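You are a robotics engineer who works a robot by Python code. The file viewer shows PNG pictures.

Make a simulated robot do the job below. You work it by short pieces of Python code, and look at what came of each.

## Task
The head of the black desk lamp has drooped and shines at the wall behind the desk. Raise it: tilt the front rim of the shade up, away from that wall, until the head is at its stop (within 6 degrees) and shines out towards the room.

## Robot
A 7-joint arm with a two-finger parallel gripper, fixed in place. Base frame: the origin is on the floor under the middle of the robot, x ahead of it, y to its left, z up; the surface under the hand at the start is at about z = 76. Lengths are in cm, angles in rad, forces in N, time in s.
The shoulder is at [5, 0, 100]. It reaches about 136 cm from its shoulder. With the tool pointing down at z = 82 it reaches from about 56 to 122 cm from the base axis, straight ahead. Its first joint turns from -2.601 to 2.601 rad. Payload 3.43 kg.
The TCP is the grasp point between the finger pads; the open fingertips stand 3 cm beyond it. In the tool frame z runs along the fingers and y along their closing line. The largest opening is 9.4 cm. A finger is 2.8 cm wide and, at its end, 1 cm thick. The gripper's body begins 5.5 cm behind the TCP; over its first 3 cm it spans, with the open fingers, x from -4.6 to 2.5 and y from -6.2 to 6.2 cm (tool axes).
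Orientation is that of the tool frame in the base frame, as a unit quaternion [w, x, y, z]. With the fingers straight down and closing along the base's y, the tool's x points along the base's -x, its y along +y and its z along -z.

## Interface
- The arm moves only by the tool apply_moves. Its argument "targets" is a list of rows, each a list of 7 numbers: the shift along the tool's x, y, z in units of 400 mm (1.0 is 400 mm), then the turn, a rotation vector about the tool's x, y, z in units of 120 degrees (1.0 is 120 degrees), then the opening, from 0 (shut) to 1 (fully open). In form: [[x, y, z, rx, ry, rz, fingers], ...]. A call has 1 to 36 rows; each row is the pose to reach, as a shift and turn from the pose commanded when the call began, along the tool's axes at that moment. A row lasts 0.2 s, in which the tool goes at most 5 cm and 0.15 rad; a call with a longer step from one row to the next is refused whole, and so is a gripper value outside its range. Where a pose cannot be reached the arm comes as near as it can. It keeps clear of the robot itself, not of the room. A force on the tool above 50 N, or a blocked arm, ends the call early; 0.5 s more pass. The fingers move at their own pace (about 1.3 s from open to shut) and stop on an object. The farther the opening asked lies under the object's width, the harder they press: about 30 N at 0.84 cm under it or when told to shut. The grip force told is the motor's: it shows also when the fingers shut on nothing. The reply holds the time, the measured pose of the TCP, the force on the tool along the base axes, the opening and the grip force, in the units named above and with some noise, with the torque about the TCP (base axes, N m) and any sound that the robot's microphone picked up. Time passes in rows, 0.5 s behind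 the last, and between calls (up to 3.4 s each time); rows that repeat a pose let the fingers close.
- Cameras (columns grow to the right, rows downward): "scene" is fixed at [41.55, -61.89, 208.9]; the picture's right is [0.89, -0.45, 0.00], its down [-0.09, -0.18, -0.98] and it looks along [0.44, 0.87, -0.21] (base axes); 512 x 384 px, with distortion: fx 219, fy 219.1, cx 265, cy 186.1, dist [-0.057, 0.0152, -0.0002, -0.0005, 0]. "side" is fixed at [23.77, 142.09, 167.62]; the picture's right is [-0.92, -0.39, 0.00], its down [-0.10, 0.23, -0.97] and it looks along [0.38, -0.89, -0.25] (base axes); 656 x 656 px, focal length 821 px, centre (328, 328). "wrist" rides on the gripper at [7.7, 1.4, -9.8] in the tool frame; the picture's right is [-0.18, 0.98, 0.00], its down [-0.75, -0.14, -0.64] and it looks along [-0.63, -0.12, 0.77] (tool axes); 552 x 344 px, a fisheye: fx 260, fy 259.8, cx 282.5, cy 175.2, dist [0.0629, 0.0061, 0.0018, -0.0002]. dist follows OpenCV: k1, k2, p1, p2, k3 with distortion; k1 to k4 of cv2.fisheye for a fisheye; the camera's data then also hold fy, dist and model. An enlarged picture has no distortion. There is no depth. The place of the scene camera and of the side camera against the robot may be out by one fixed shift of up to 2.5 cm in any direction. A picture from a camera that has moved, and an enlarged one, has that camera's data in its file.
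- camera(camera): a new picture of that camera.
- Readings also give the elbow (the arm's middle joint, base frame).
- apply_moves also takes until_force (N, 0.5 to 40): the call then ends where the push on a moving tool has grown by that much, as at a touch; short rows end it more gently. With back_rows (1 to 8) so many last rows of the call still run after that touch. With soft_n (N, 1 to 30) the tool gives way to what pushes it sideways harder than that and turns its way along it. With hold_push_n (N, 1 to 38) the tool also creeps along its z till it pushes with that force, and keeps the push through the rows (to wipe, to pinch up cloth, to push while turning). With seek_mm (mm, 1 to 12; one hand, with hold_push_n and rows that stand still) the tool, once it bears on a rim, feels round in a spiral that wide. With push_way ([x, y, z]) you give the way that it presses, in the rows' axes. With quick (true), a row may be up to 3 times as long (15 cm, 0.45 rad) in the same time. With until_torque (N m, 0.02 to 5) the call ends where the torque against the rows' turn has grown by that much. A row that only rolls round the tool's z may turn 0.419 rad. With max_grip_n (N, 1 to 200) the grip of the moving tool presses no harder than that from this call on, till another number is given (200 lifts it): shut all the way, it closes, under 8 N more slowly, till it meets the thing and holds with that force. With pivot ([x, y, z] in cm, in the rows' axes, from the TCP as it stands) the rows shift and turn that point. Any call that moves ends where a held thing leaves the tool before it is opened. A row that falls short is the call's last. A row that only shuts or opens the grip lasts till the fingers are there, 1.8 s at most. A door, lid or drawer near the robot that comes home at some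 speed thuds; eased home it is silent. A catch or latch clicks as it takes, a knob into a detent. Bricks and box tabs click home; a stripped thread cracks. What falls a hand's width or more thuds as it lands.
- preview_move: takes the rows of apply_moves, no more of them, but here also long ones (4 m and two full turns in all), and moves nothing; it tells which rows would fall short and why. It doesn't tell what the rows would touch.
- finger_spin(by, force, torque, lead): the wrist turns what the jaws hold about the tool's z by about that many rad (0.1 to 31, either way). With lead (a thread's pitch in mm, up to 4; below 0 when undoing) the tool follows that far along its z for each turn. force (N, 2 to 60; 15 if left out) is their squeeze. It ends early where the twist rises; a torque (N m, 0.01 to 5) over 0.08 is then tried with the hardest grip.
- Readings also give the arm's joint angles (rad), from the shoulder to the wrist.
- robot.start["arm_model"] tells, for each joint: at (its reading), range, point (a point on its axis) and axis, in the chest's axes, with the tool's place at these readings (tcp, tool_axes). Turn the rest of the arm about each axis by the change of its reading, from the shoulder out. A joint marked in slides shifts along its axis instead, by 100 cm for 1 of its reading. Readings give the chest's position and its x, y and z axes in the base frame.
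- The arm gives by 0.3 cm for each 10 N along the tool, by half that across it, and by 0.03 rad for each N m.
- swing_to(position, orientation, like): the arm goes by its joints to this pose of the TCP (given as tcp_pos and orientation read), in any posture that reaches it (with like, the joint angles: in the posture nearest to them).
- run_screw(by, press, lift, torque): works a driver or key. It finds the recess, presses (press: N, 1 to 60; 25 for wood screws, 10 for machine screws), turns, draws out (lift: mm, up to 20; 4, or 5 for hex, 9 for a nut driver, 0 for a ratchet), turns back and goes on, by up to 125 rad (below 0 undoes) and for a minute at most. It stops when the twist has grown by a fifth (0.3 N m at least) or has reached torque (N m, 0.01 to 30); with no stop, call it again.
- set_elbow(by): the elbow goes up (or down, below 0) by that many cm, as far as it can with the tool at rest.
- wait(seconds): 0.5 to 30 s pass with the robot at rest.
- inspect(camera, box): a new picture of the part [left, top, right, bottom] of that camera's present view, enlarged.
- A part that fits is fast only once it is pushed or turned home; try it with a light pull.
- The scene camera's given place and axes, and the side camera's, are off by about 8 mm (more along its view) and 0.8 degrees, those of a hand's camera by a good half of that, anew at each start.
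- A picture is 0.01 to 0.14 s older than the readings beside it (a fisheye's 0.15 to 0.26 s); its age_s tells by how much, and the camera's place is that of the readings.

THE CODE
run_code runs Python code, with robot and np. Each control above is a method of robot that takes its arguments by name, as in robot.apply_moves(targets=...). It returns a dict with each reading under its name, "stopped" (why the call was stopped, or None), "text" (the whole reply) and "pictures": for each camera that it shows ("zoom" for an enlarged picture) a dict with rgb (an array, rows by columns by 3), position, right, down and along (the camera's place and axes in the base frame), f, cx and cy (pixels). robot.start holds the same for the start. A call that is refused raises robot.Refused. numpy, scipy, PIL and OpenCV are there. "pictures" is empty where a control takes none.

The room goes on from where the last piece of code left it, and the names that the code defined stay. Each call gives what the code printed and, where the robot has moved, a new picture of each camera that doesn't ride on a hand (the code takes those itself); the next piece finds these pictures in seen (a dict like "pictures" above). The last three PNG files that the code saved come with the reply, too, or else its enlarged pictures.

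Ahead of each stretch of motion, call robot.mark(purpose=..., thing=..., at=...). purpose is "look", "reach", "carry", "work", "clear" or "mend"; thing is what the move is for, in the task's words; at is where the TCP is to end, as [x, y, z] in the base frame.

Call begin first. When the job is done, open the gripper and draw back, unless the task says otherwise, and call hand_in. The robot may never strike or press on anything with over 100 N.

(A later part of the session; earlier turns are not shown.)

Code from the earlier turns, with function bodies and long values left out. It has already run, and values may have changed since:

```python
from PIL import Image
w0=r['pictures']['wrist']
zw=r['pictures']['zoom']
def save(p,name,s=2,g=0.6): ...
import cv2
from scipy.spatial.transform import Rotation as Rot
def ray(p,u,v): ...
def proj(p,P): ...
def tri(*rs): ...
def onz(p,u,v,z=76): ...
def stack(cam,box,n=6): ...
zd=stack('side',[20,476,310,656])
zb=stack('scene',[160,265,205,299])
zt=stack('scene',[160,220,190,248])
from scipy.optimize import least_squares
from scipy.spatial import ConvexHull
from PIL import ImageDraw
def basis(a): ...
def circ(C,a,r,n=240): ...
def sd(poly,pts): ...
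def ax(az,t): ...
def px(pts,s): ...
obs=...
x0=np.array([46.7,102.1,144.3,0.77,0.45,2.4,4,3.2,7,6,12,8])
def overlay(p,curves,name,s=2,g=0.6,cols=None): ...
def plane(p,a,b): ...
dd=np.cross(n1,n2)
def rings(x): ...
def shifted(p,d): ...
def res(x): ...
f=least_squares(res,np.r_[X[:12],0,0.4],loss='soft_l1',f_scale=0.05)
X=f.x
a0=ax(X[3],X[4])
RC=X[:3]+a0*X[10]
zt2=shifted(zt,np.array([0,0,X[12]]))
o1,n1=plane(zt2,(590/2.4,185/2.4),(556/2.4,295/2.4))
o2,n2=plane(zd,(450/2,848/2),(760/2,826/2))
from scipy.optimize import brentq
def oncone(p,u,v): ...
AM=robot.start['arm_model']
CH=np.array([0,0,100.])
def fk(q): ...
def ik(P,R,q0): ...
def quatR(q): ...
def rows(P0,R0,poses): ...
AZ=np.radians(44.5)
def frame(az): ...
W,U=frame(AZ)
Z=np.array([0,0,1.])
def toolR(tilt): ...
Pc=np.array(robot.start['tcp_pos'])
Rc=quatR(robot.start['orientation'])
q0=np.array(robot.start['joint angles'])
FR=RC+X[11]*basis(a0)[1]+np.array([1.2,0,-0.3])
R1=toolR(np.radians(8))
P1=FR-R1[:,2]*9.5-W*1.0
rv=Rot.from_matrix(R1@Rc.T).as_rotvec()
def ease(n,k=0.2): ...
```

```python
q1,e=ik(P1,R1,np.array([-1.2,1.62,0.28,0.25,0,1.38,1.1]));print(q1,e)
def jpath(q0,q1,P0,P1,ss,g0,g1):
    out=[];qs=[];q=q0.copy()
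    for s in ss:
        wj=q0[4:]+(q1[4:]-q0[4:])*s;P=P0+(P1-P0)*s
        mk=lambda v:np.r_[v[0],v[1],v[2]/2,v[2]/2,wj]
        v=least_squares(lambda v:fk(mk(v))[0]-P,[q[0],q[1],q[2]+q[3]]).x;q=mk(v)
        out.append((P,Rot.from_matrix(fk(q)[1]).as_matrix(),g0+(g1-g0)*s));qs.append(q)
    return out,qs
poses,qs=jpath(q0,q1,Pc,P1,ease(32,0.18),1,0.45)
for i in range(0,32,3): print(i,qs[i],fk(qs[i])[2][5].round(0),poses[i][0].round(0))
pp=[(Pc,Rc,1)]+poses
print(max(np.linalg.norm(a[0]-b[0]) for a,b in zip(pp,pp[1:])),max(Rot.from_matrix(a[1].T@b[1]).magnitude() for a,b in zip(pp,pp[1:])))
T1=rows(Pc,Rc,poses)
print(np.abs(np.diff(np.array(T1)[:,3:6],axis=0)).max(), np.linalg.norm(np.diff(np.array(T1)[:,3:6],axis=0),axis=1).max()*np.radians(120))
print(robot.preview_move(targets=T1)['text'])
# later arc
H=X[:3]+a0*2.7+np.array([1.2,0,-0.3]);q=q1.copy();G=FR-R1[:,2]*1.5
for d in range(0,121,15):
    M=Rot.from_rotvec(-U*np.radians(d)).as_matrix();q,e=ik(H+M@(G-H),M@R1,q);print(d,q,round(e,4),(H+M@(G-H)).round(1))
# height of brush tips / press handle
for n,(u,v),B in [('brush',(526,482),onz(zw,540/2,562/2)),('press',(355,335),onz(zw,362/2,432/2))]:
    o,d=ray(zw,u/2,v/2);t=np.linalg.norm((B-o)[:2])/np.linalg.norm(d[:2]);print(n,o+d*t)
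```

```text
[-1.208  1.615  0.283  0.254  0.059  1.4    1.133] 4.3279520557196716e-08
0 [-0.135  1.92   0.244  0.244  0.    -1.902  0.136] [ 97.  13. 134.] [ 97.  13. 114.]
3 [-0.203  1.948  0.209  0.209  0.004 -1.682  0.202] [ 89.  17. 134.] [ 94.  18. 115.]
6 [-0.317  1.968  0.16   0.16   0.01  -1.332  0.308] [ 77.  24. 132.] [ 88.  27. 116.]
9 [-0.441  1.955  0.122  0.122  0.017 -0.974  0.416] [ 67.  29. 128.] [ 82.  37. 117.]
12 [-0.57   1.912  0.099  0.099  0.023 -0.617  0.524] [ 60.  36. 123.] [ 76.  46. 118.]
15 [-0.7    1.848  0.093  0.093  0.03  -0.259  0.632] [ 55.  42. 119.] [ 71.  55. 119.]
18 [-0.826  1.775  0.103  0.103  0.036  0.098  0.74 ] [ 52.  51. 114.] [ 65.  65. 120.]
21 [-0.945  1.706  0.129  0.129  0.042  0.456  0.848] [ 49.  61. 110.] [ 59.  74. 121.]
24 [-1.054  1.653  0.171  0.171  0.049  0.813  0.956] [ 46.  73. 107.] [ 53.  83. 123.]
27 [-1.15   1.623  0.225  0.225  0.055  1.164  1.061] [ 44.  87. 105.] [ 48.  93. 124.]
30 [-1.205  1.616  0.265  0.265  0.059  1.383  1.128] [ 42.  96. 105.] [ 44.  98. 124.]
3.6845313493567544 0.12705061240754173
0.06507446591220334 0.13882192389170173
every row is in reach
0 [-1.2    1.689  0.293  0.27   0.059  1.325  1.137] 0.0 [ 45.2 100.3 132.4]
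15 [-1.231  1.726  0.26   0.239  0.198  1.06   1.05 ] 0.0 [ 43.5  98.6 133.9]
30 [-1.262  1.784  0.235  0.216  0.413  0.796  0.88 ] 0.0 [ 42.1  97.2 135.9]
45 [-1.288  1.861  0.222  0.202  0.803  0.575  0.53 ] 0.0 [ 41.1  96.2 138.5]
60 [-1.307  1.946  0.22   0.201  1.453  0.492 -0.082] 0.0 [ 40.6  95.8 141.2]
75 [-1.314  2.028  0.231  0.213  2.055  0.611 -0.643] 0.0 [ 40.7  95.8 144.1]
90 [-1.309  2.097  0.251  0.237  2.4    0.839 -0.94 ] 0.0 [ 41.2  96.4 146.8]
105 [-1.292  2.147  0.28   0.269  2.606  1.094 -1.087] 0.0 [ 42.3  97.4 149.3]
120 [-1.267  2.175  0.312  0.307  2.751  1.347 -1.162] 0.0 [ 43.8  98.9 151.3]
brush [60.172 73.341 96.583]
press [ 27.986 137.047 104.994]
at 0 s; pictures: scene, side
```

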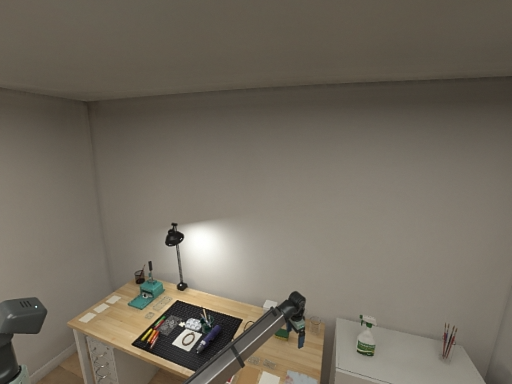

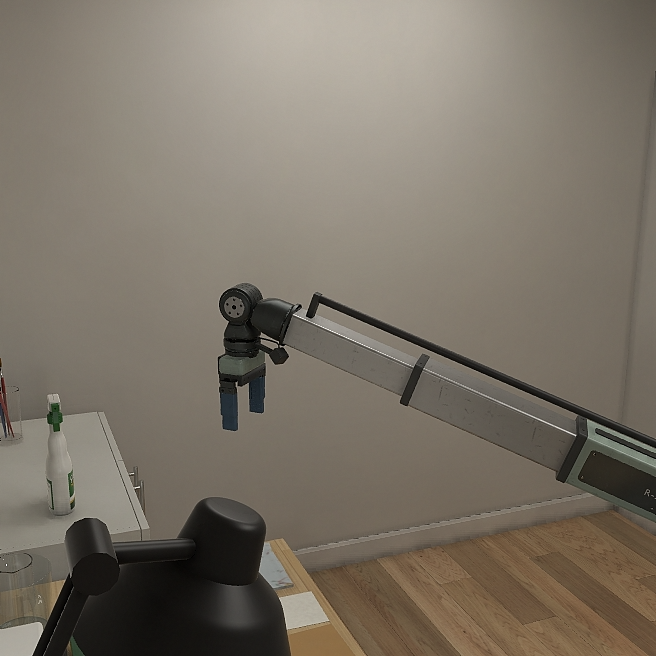

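```python
robot.mark(purpose='reach',thing='front rim of the lamp shade',at=[float(v) for v in P1])
r=robot.apply_moves(targets=T1);print(r['text'])
Pc,Rc=poses[-1][0],poses[-1][1]
rA=r
w1=robot.camera(camera='wrist')['pictures']['wrist']
save(w1,'a.png',2,0.7)
zs1=stack('scene',[135,215,225,305]);save(zs1,'b.png',2,0.7)
```

```text
time: 6.8
tcp_pos: [43.57, 98.92, 124.44]
orientation: [0.383, 0.027, 0.064, 0.921]
ft_force: [-0.1, -0.7, 0.1]
torque: [-0.01, 0.0, -0.01]
width: 4.31
grasp_force: 0.1
joint angles: [-1.21, 1.614, 0.288, 0.248, 0.059, 1.4, 1.136]
elbow: [37.99, 87.38, 104.2]
joints allow a turn about the tool's z of: [1.745, -4.014]
chest position: [-0.09, -0.05, 100.14]
chest axes: [[1.0, 0.0, 0.0], [0.0, 1.0, 0.0], [0.0, 0.0, 1.0]]
at 7 s; pictures: scene, side, a.png, b.png
```

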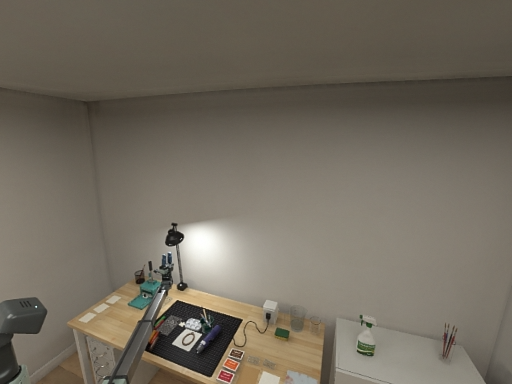

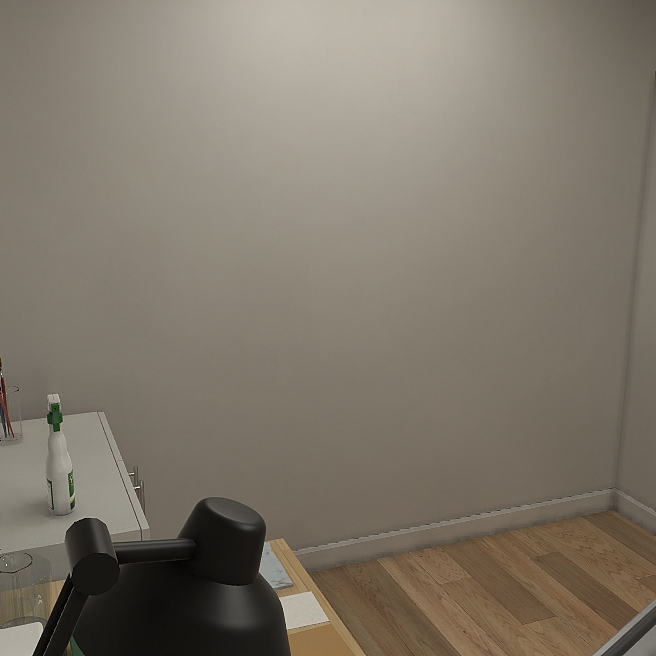

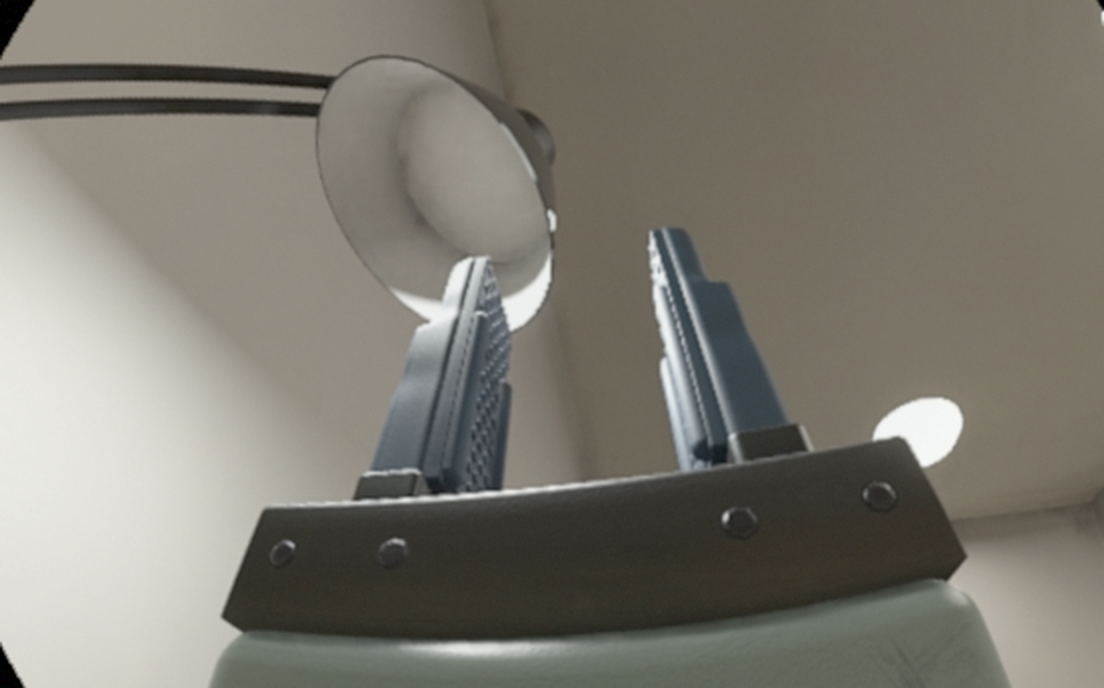

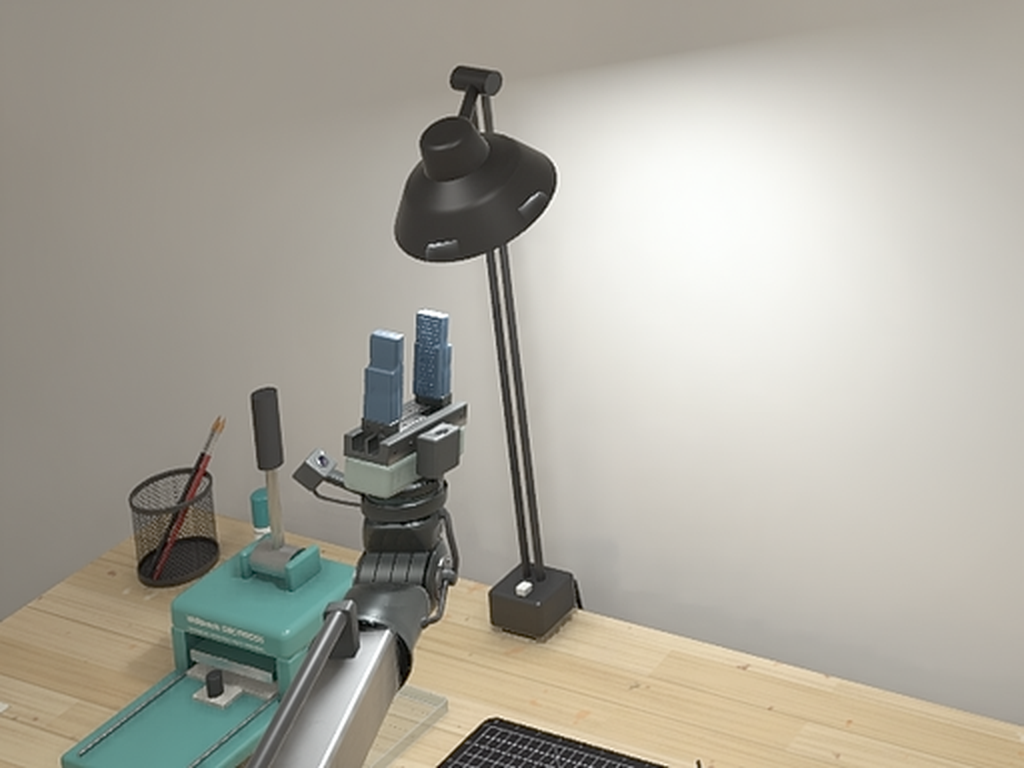

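```python
zw1=stack('wrist',[130,10,400,200],4)
zf1=stack('scene',[158,238,188,270],6)
print({a:b for a,b in zw1.items() if a!='rgb'},zw1['rgb'].shape)
def tips(P,R,wd,th=1.0):
    o=[]
    for s in (1,-1):
        c=[(1.4,wd/2),(1.4,wd/2+th),(-1.4,wd/2+th),(-1.4,wd/2),(1.4,wd/2)]
        o.append(np.array([P+R@np.array([x,s*y,3.]) for x,y in c]))
    return o
Pm=np.array(rA['tcp_pos']);Rm=quatR(rA['orientation'])
overlay(zw1,tips(Pm,Rm,4.27),'a.png',2.5,0.7)
overlay(zf1,tips(Pm,Rm,4.27),'b.png',2.5,0.6)
print([ (proj(zf1,t[:4]).mean(0)+.5)*2.5-.5 for t in tips(Pm,Rm,4.27)])
print([ (proj(zw1,t[:4])+.5)*2.5-.5 for t in tips(Pm,Rm,4.27)])
```

```text
{'position': array([ 36.24, 102.28, 114.97]), 'right': array([-0.561, -0.817,  0.136]), 'down': array([ 0.568, -0.499, -0.655]), 'along': array([ 0.603, -0.29 ,  0.743]), 'f': 431.8, 'cx': 317.9, 'cy': 425.5, 'age_s': 0.166} (552, 552, 3)
[array([463.44 , 518.086]), array([617.68, 443.31])]
[array([[ 935.647,  775.167],
       [1015.573,  761.355],
       [1026.524,  945.997],
       [ 955.692,  956.808]]), array([[ 609.39 ,  831.548],
       [ 536.319,  844.175],
       [ 599.656, 1011.145],
       [ 665.073, 1001.162]])]
at 7 s; pictures: a.png, b.png
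```

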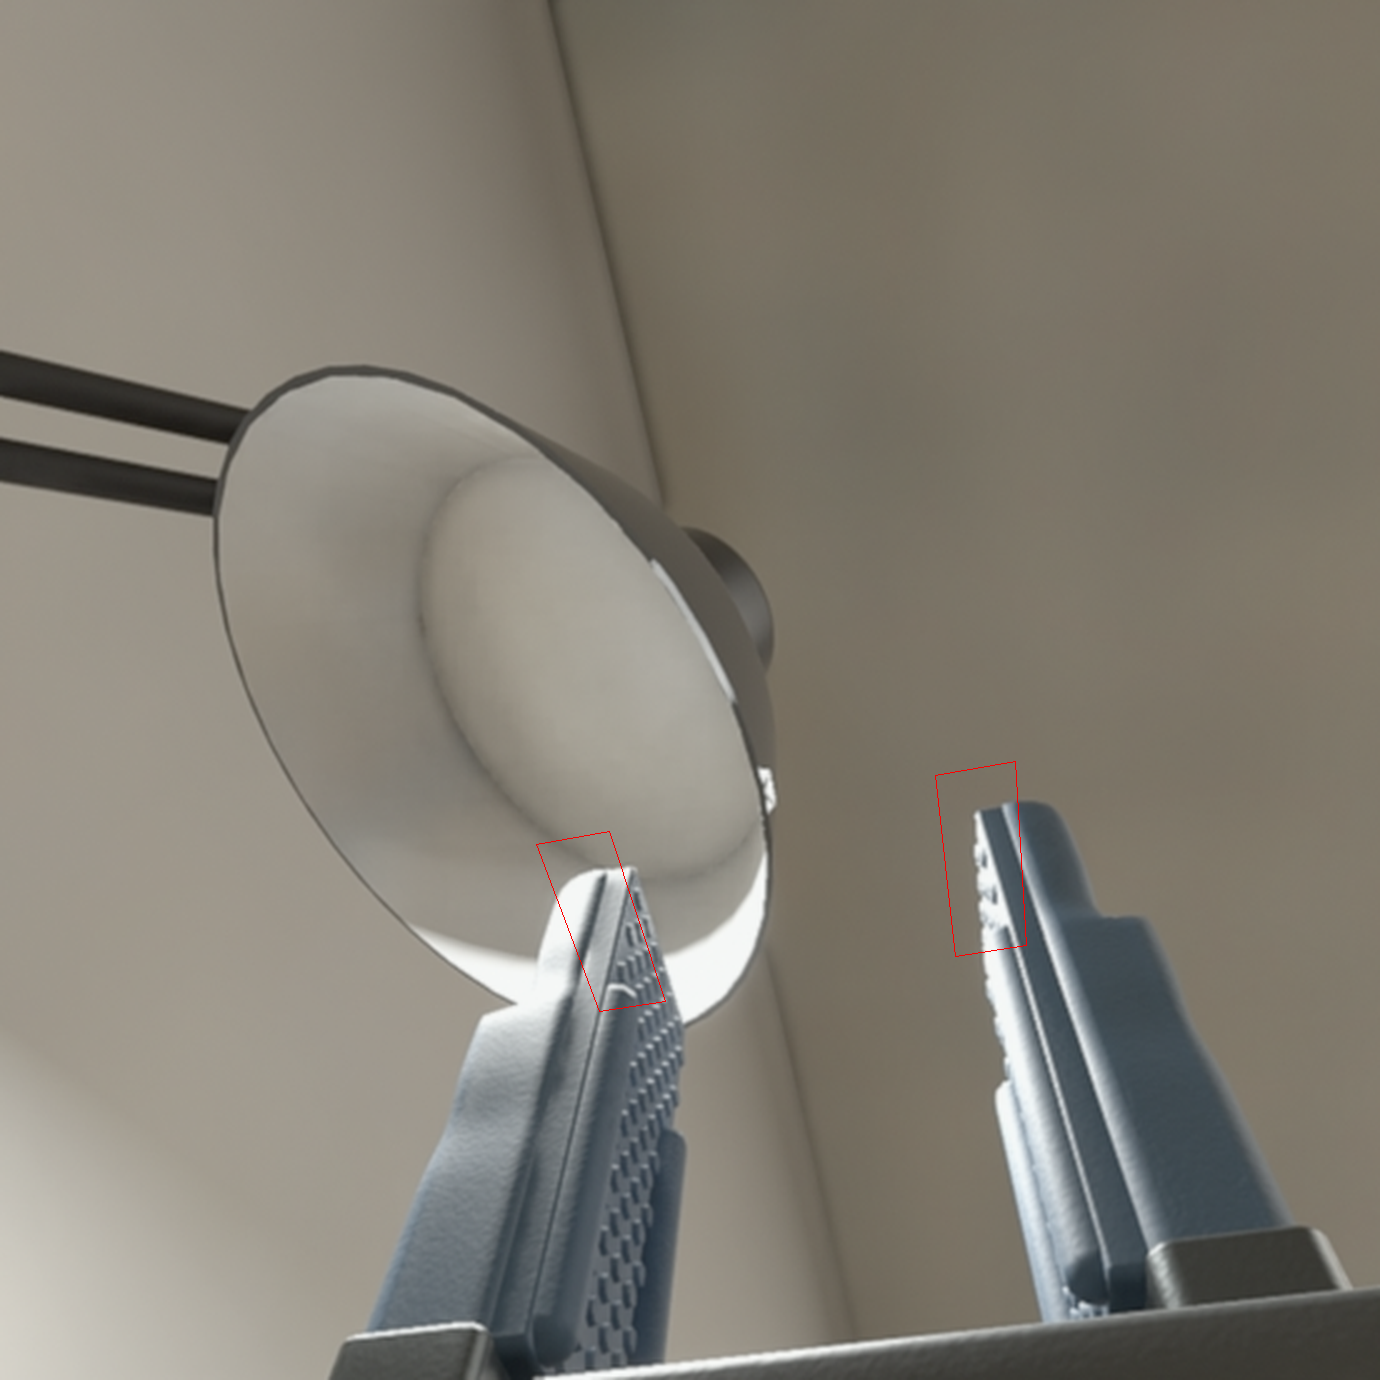

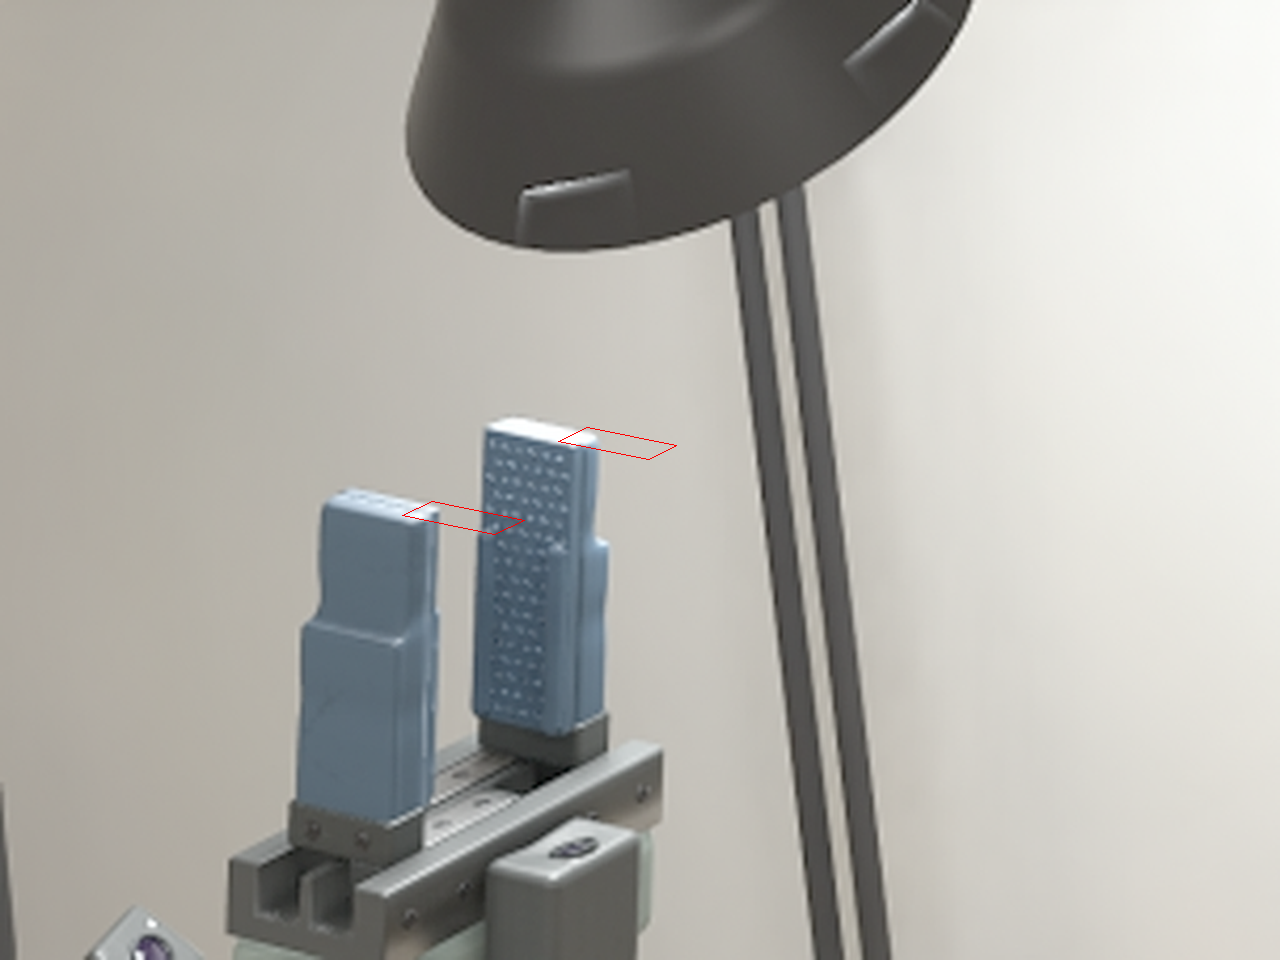

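```python
from scipy.ndimage import map_coordinates, gaussian_filter
from scipy.interpolate import splprep, splev
def snap(p,pts,s,n=None,rng=2.5,sig=0.8):
    pts=px(pts,s);k=min(3,len(pts)-1);tck,_=splprep(pts.T,s=0,k=k);t=np.linspace(0,1,n or 2*len(pts))
    c=np.array(splev(t,tck)).T;d=np.array(splev(t,tck,der=1)).T;d/=np.linalg.norm(d,axis=1)[:,None];nn=np.stack([-d[:,1],d[:,0]],1)
    G=gaussian_filter(p['rgb'].astype(float).mean(2),sig);o=[];ks=np.linspace(-rng,rng,41)
    for a,b in zip(c,nn):
        q=a+ks[:,None]*b;v=map_coordinates(G,[q[:,1],q[:,0]],order=3,mode='nearest');o.append(q[np.argmax(np.abs(np.gradient(v)))])
    return np.array(o)
OB=[('s',zt,'rim',snap(zt,[(283,735),(295,785),(330,825),(400,855),(470,861),(560,852),(630,829)],2.4)),
('s',zt,'rim',snap(zt,[(740,776),(800,732),(860,665),(900,600),(918,535),(910,485),(880,445)],2.4)),
('s',zt,'capb',px([(400,510),(430,538),(480,547),(540,535),(600,500),(640,455),(654,415)],2.4)),
('s',zt,'cap',snap(zt,[(387,445),(381,400),(395,352),(440,310),(510,289)],2.4)),
('s',zt,'cone',snap(zt,[(288,695),(300,655),(318,590)],2.4)),
('s',zt,'cone',snap(zt,[(850,427),(800,402),(750,377)],2.4)),
('d',zd,'capb',snap(zd,[(712,885),(760,922),(830,960),(900,985),(980,995),(1040,988),(1068,970)],2)),
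('d',zd,'cap',snap(zd,[(716,768),(755,700),(790,640)],2)),
('d',zd,'cap',snap(zd,[(1084,910),(1097,840),(1110,775)],2)),
('d',zd,'cap',snap(zd,[(810,617),(850,596),(900,592),(980,611),(1060,652),(1100,692),(1114,735)],2)),
('d',zd,'sh',snap(zd,[(1092,938),(1140,995)],2)),
('d',zd,'cone',snap(zd,[(1195,1135),(1226,1305)],2,6)),
('d',zd,'rim',snap(zd,[(242,1225),(262,1270),(288,1305)],2)),
('w',zw1,'rim',px([(515,1003),(460,969),(405,924),(340,853),(290,780),(250,705),(224,625),(213,540),(218,475),(240,424),(275,388),(320,368),(365,364),(415,374),(465,395),(690,1024),(730,998),(757,958),(771,890),(771,840)],2.5)),
('w',zw1,'rimi',px([(500,423),(550,460),(600,506),(640,551),(742,725),(755,770)],2.5)),
('w',zw1,'cone',snap(zw1,[(530,428),(590,462),(640,491)],2.5)),
('w',zw1,'cap',snap(zw1,[(700,528),(730,545),(757,580),(773,625),(772,660)],2.5)),
]
R_start=quatR(robot.start['orientation']);P_start=np.array(robot.start['tcp_pos'])
def corr(p,c,Rt=None):
    q=dict(p);dp,dr=c[:3],c[3:]
    if Rt is not None: dp,dr=Rt@dp,Rt@dr
    M=Rot.from_rotvec(dr).as_matrix();q['position']=np.array(p['position'])+dp
    for k in('right','down','along'): q[k]=M@np.array(p[k])
    return q
def shade(T,a,m):
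    r0,fl,s1,r1,s2,r2,s3,r3=m
    cap=np.vstack([circ(T+a*fl*(1-np.cos(t)),a,r0-fl+fl*np.sin(t),90) for t in np.linspace(0,1.4,5)]+[circ(T+a*s1,a,r1,90)])
    cb=circ(T+a*s1,a,r1,120);sh=circ(T+a*s2,a,r2,120);rim=circ(T+a*s3,a,r3,160)
    return dict(cap=cap,capb=cb,sh=np.vstack([cb,sh]),cone=np.vstack([sh,rim]),rim=rim,rimi=circ(T+a*s3,a,r3-0.15,160),shr=sh)
def cams(y):
    return dict(s=np.r_[y[13:16]+y[31:34],y[16:19]],d=np.r_[y[19:22]+y[31:34],y[22:25]],w=y[25:31])
def cc(k,p,C,Rt=None): return corr(p,C[k],(Rm if Rt is None else Rt) if k=='w' else None)
def res2(y):
    C=cams(y);T=y[:3];a=ax(y[3],y[4]);Sh=shade(T,a,y[5:13]);o=[]
    for k,p,n,pts in OB:
        p=cc(k,p,C);d=np.linalg.norm(T+a*6-p['position'])
        o+=list(sd(proj(p,Sh[n]),pts)*d/p['f']/0.06)
    def pt(k,p,P,uv,s,sig,Rt=None):
        p=cc(k,p,C,Rt);P=np.atleast_2d(P);d=np.linalg.norm(P.mean(0)-p['position'])
        return list((proj(p,P).mean(0)-px(np.atleast_2d(uv),s).mean(0))*d/p['f']/sig)
    tp=lambda P,R,v:P+R@np.array(v,float)
    o+=pt('s',zf1,[tp(Pm,Rm,[0,2.7,3]),tp(Pm,Rm,[0,-2.7,3])],[(379,503),(541,432)],2.5,0.08)
    o+=pt('d',zd,[tp(P_start,R_start,[0,5.3,3]),tp(P_start,R_start,[0,-5.3,3])],[(952,287),(1071,208)],2,0.12)
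    o+=pt('s',zw,tp(P_start,R_start,[0,-5.3,3]),(854,623),2,0.3)
    o+=pt('w',zw1,tp(Pm,Rm,[1.2,2.2,3]),(977,812),2.5,0.08)+pt('w',zw1,tp(Pm,Rm,[1.2,-2.2,3]),(636,867),2.5,0.08)
    o+=pt('w',w0,tp(P_start,R_start,[1.2,4.75,3]),(372,110),1,0.12,R_start)+pt('w',w0,tp(P_start,R_start,[1.2,-4.75,3]),(201,137),1,0.12,R_start)
    K=y[34:37];w,u=frame(y[3])
    o+=pt('s',zt,K+u*y[37],(671,160),2.4,0.06)+pt('d',zd,K-u*y[37],(342,942),2,0.04)
    o+=pt('s',zt,K-u*y[37],(535,139),2.4,0.1)+pt('d',zd,K+u*y[37],(301,776),2,0.08)
    # wall/ceiling edge in wrist, desk edge in scene
    _,n=plane(cc('w',zw1,C),(551/2.5,2/2.5),(855/2.5,1325/2.5));o.append(n@u/0.01)
    _,n=plane(cc('s',zw,C),(62/2,553/2),(480/2,735/2));o.append(n@u/0.01)
    o+=list(y[13:16]/0.7)+list(y[19:22]/0.7)+list(y[16:19]/0.01)+list(y[22:25]/0.01)+list(y[25:28]/0.35)+list(y[28:31]/0.006)+list(y[31:34]/1.2)
    return np.array(o)
y0=np.r_[X[:3]+[1.5,0,0],X[3:5],2.2,0.5,3.6,2.8,5.3,4.9,9,7.15,np.zeros(21),51.5,111.3,145.4,2]
f=least_squares(res2,y0,loss='soft_l1',x_scale='jac');Y=f.x
print('T',Y[:3],'az,tilt',np.degrees(Y[3:5]),'prof',Y[5:13],'K',Y[34:38]);C=cams(Y);print(C);print(f.fun.std(),np.abs(f.fun).max(),f.fun[-45:-21])
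cov=np.linalg.pinv(f.jac.T@f.jac);print(np.sqrt(np.diag(cov))[:13])
a0=ax(Y[3],Y[4]);Sh=shade(Y[:3],a0,Y[5:13]);cv=[Sh[k] for k in('cap','shr','rim')]
overlay(cc('s',zt,C),cv,'a.png',2);overlay(cc('d',zd,C),cv,'b.png',1.5);overlay(cc('w',zw1,C),cv,'c.png',2)
```

```text
T [ 47.89  102.366 143.582] az,tilt [45.316 21.993] prof [2.31  0.762 3.48  2.807 4.985 4.977 8.879 7.209] K [ 51.297 111.45  144.476   1.99 ]
{'s': array([ 0.503,  0.004, -0.795, -0.   , -0.017,  0.   ]), 'd': array([ 0.963,  0.173, -1.   , -0.003,  0.003,  0.004]), 'w': array([ 0.151, -0.329,  0.199,  0.002,  0.005, -0.001])}
0.3411468477058665 1.6550373744340623 [-0.274  0.169 -0.009 -0.042  0.022  0.153 -0.653 -0.688  0.103 -0.515
 -0.806  1.298  0.701  1.211  0.081  0.056 -0.031 -0.122 -0.186 -0.056
  0.013  0.222 -0.04  -1.08 ]
[0.083 0.097 0.106 0.008 0.005 0.042 0.19  0.069 0.024 0.119 0.071 0.078
 0.018]
at 7 s; pictures: a.png, b.png, c.png
```

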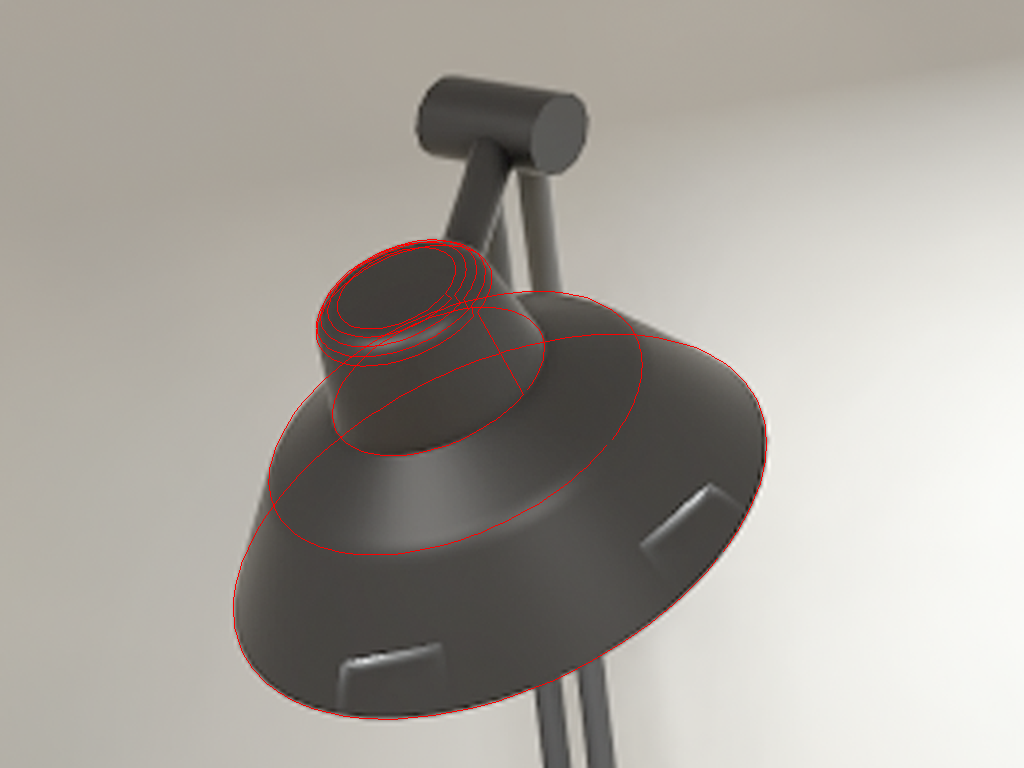

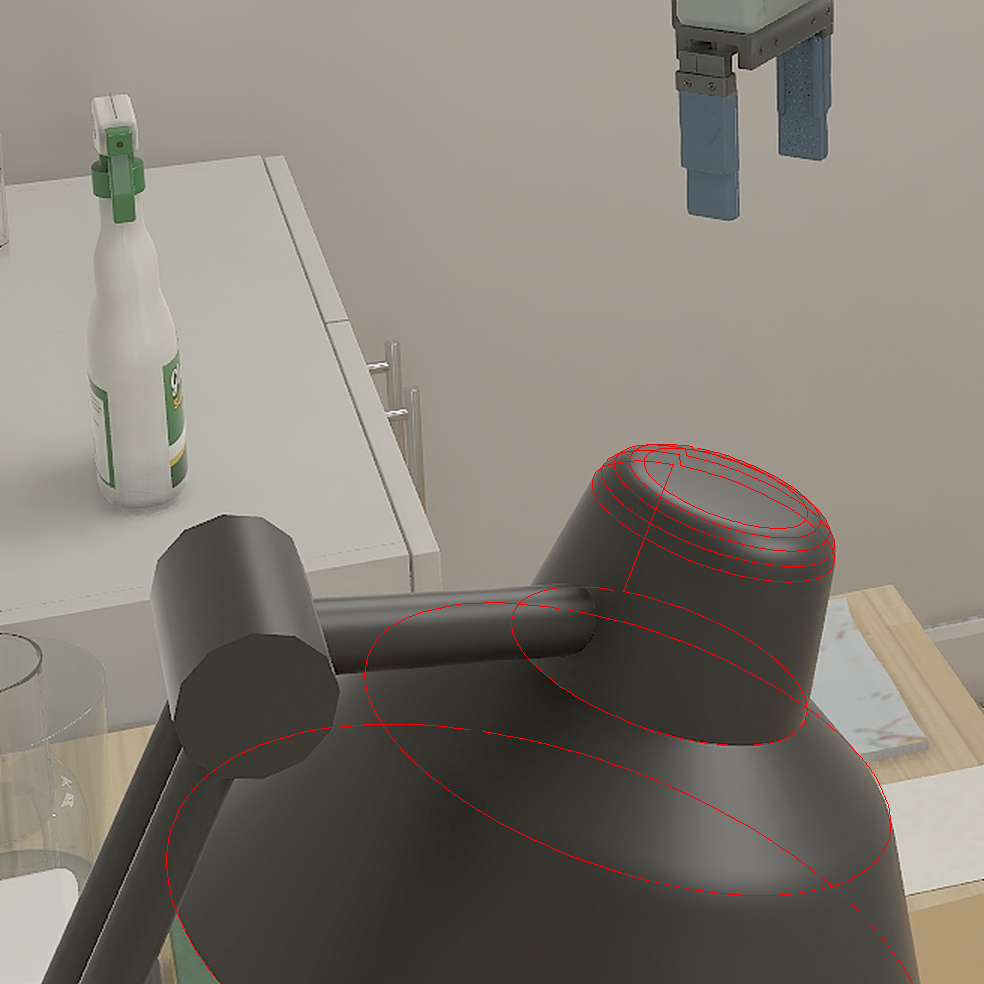

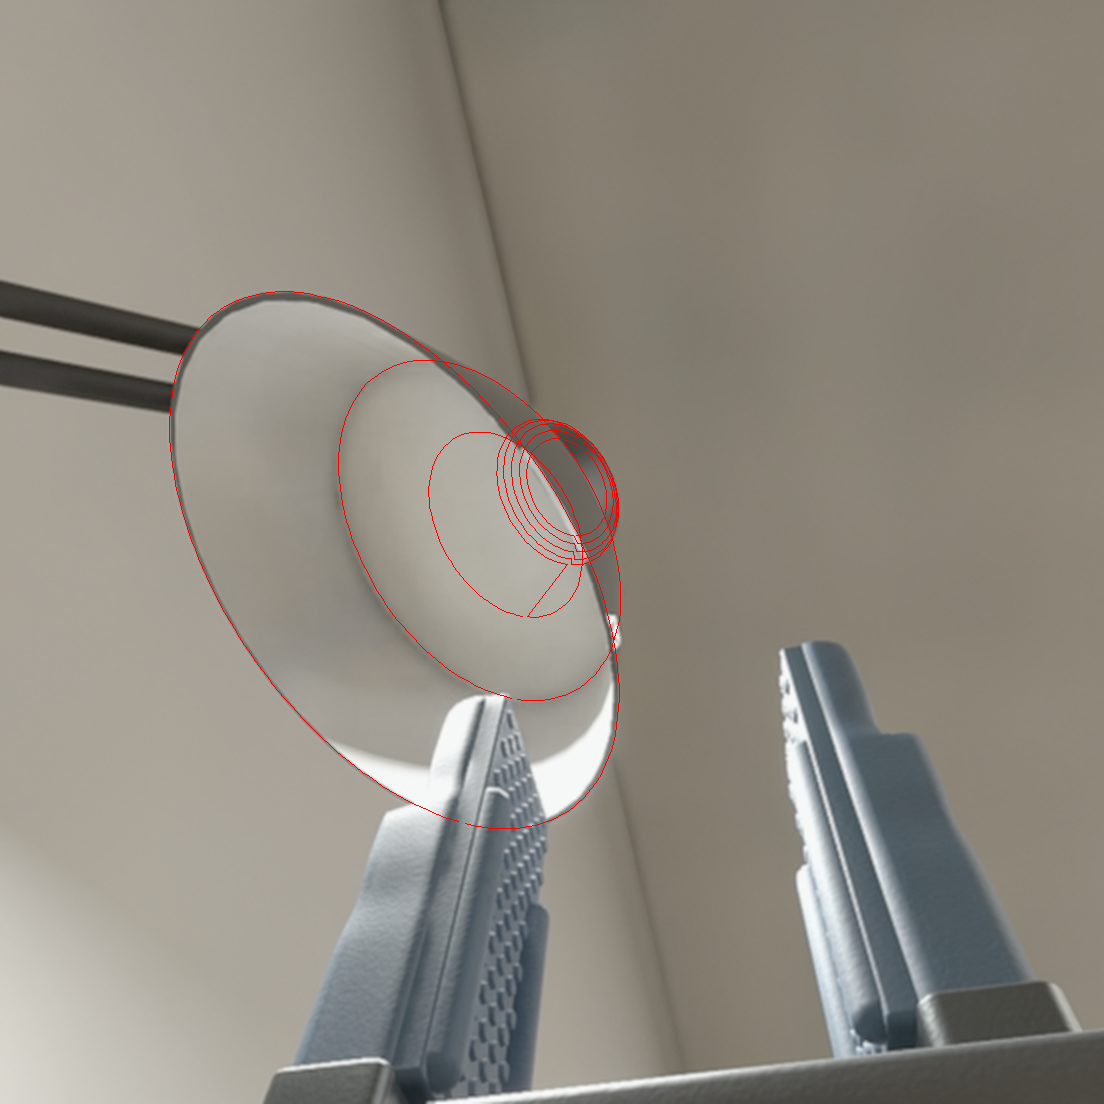

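```python
W,U=frame(np.radians(44.8))
ss=[]
for o,n in [plane(cc('s',zt,C),(590/2.4,185/2.4),(556/2.4,295/2.4)),plane(cc('d',zd,C),(450/2,848/2),(760/2,826/2))]:
    ss.append(((o-Y[:3])@n)/(a0@n))
print(ss);H=Y[:3]+a0*ss[1];print('H',H)
RC=Y[:3]+a0*Y[11];e2=np.cross(a0,U);e2/=np.linalg.norm(e2);FR=RC+e2*Y[12];print(FR,e2)
slope=np.arctan2(Y[12]-Y[10],Y[11]-Y[9]);RG=toolR(slope-Y[4]);print(np.degrees(slope-Y[4]))
PG=FR-RG[:,2]*1.2-RG[:,1]*0.13;print(PG,Rc.T@(PG-Pc))
d=PG-Pc;dz=RG[:,2]*(d@RG[:,2]);dl=d-dz;rv=Rot.from_matrix(RG@Rc.T).as_rotvec()
poses=[]
for s in np.linspace(0,1,16)[1:]:
    l=np.sin(min(1,s/0.65)*np.pi/2)
    poses.append((Pc+dz*s+dl*l,Rot.from_rotvec(rv*l).as_matrix()@Rc,0.45-0.2*l))
robot.mark(purpose='reach',thing='front rim of the lamp shade',at=[float(v) for v in PG])
r=robot.apply_moves(targets=rows(Pc,Rc,poses),until_force=4);print(r['text'],r['stopped'])
rB=r
zw2=stack('wrist',[130,10,400,200],3);zf2=stack('scene',[155,220,195,262],4)
P2=np.array(r['tcp_pos']);R2=quatR(r['orientation'])
overlay(cc('w',zw2,C,R2),[Sh['rim'],[FR]],'a.png',2);overlay(cc('s',zf2,C),[Sh['rim'],[FR]],'b.png',2)
```

```text
[np.float64(2.677038654957795), np.float64(2.46124311923882)]
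H [ 48.538 103.021 141.3  ]
[ 45.485 100.02  132.65 ] [-0.658 -0.653 -0.374]
7.826371293866524
[ 45.46   99.996 131.443] [-0.381 -1.098  7.23 ]
time: 10.6
tcp_pos: [45.41, 99.98, 131.01]
orientation: [0.382, 0.027, 0.065, 0.921]
ft_force: [0.6, -0.6, 0.3]
torque: [-0.03, 0.01, 0.02]
width: 2.39
grasp_force: 0.2
joint angles: [-1.197, 1.677, 0.3, 0.26, 0.058, 1.337, 1.148]
elbow: [39.9, 88.74, 109.94]
joints allow a turn about the tool's z of: [1.745, -4.014]
chest position: [-0.09, -0.05, 100.14]
chest axes: [[1.0, 0.0, 0.0], [0.0, 1.0, 0.0], [0.0, 0.0, 1.0]]
stopped in row 15: the force on the tool changed by as much as was asked; the commanded pose now lies on the row's line, as far along as the tool got stopped in row 15: the force on the tool changed by as much as was asked; the commanded pose now lies on the row's line, as far along as the tool got
at 11 s; pictures: scene, side, a.png, b.png
```

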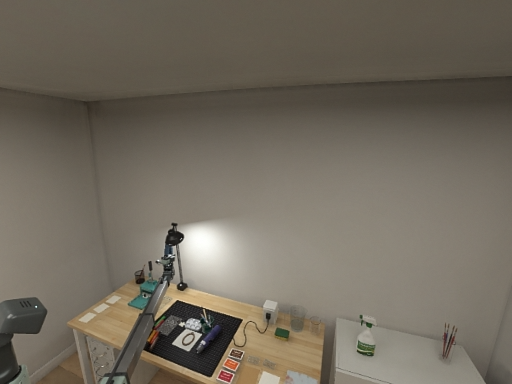

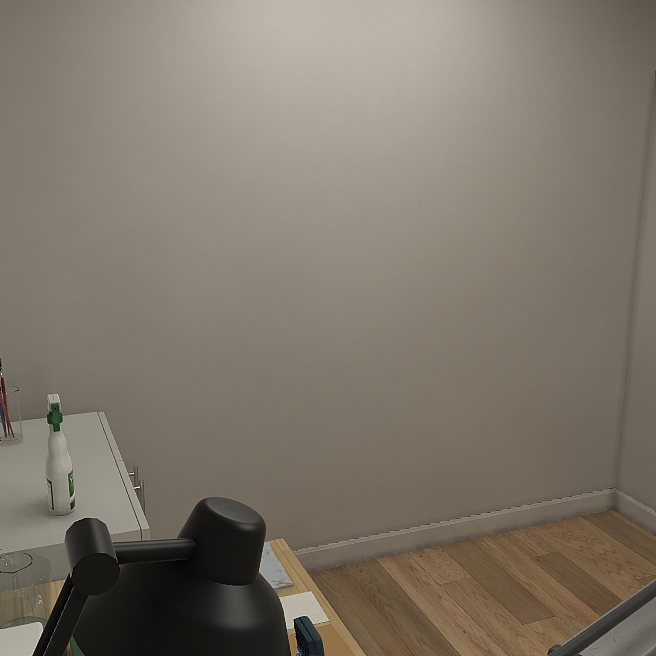

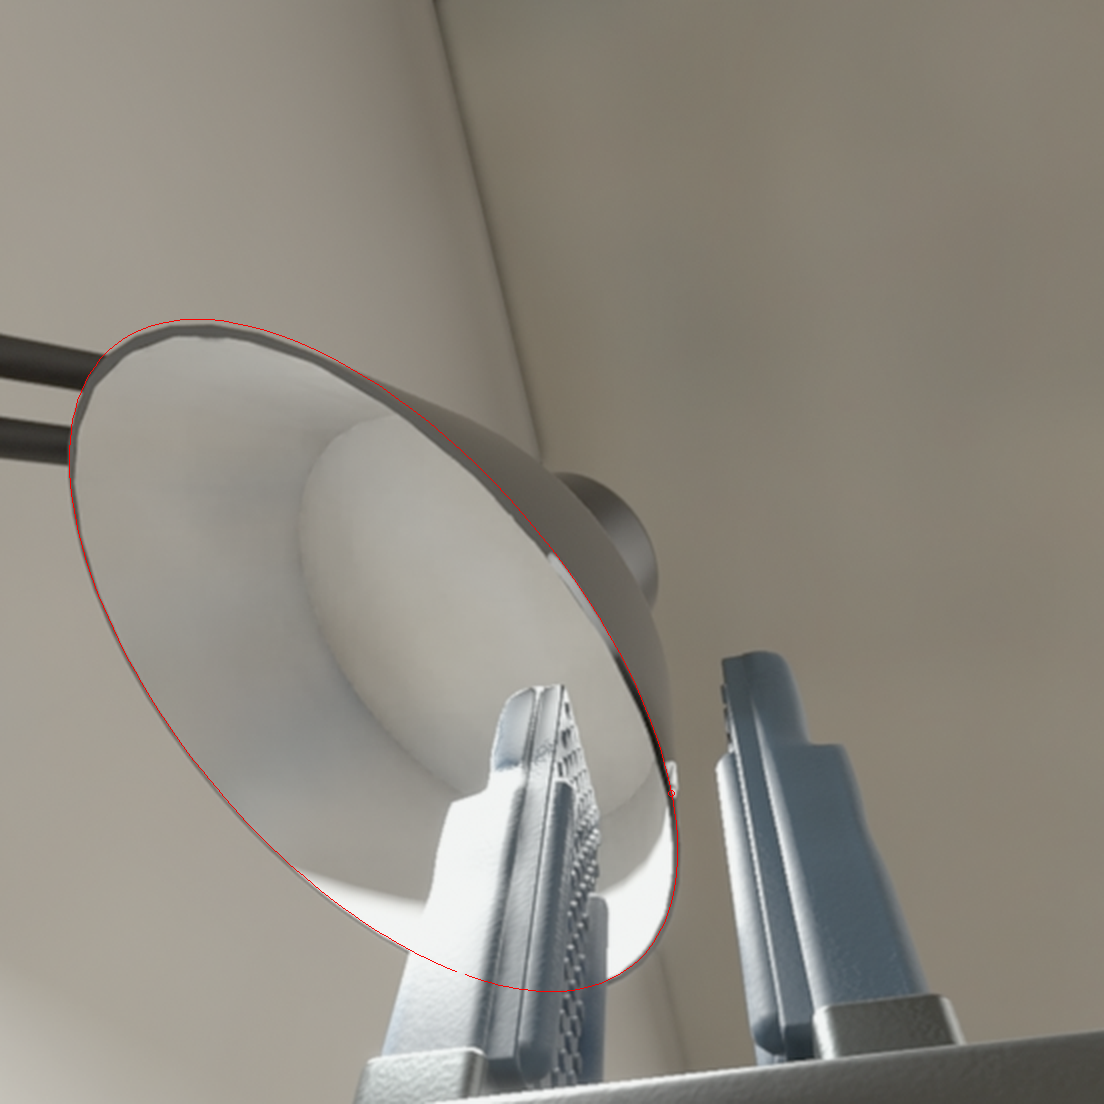

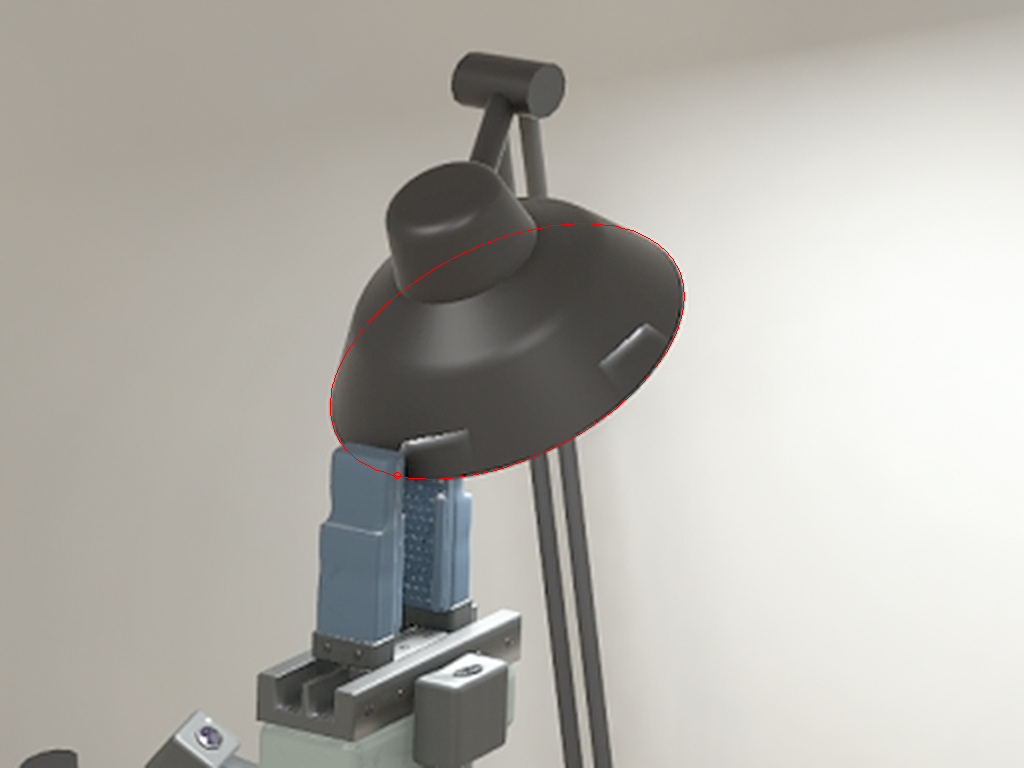

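```python
zd2=stack('side',[20,476,310,656],4)
A=zd['rgb'].mean(2).astype(np.float32);B=zd2['rgb'].mean(2).astype(np.float32)
for n,(x0_,y0_,x1_,y1_) in dict(cap=(360,280,570,390),knuckle=(90,330,230,450)).items():
    M=np.eye(2,3,dtype=np.float32);_,M=cv2.findTransformECC(A[y0_:y1_,x0_:x1_],B[y0_:y1_,x0_:x1_],M,cv2.MOTION_TRANSLATION);print(n,M[:,2])
zq=stack('side',[240,546,350,656],3)
overlay(cc('d',zq,C),tips(P2,R2,2.39)+[Sh['rim']],'a.png',1.5)
rr=robot.camera(camera='wrist');print(rr.keys(),rr['text'])
zq2=stack('wrist',[240,100,330,190],4);save(zq2,'b.png',2,0.9)
```

```text
cap [ 0.038 -0.15 ]
knuckle [-0.073  0.018]
dict_keys(['stopped', 'text', 'taken', 'pictures']) taken
at 11 s; pictures: a.png, b.png
```

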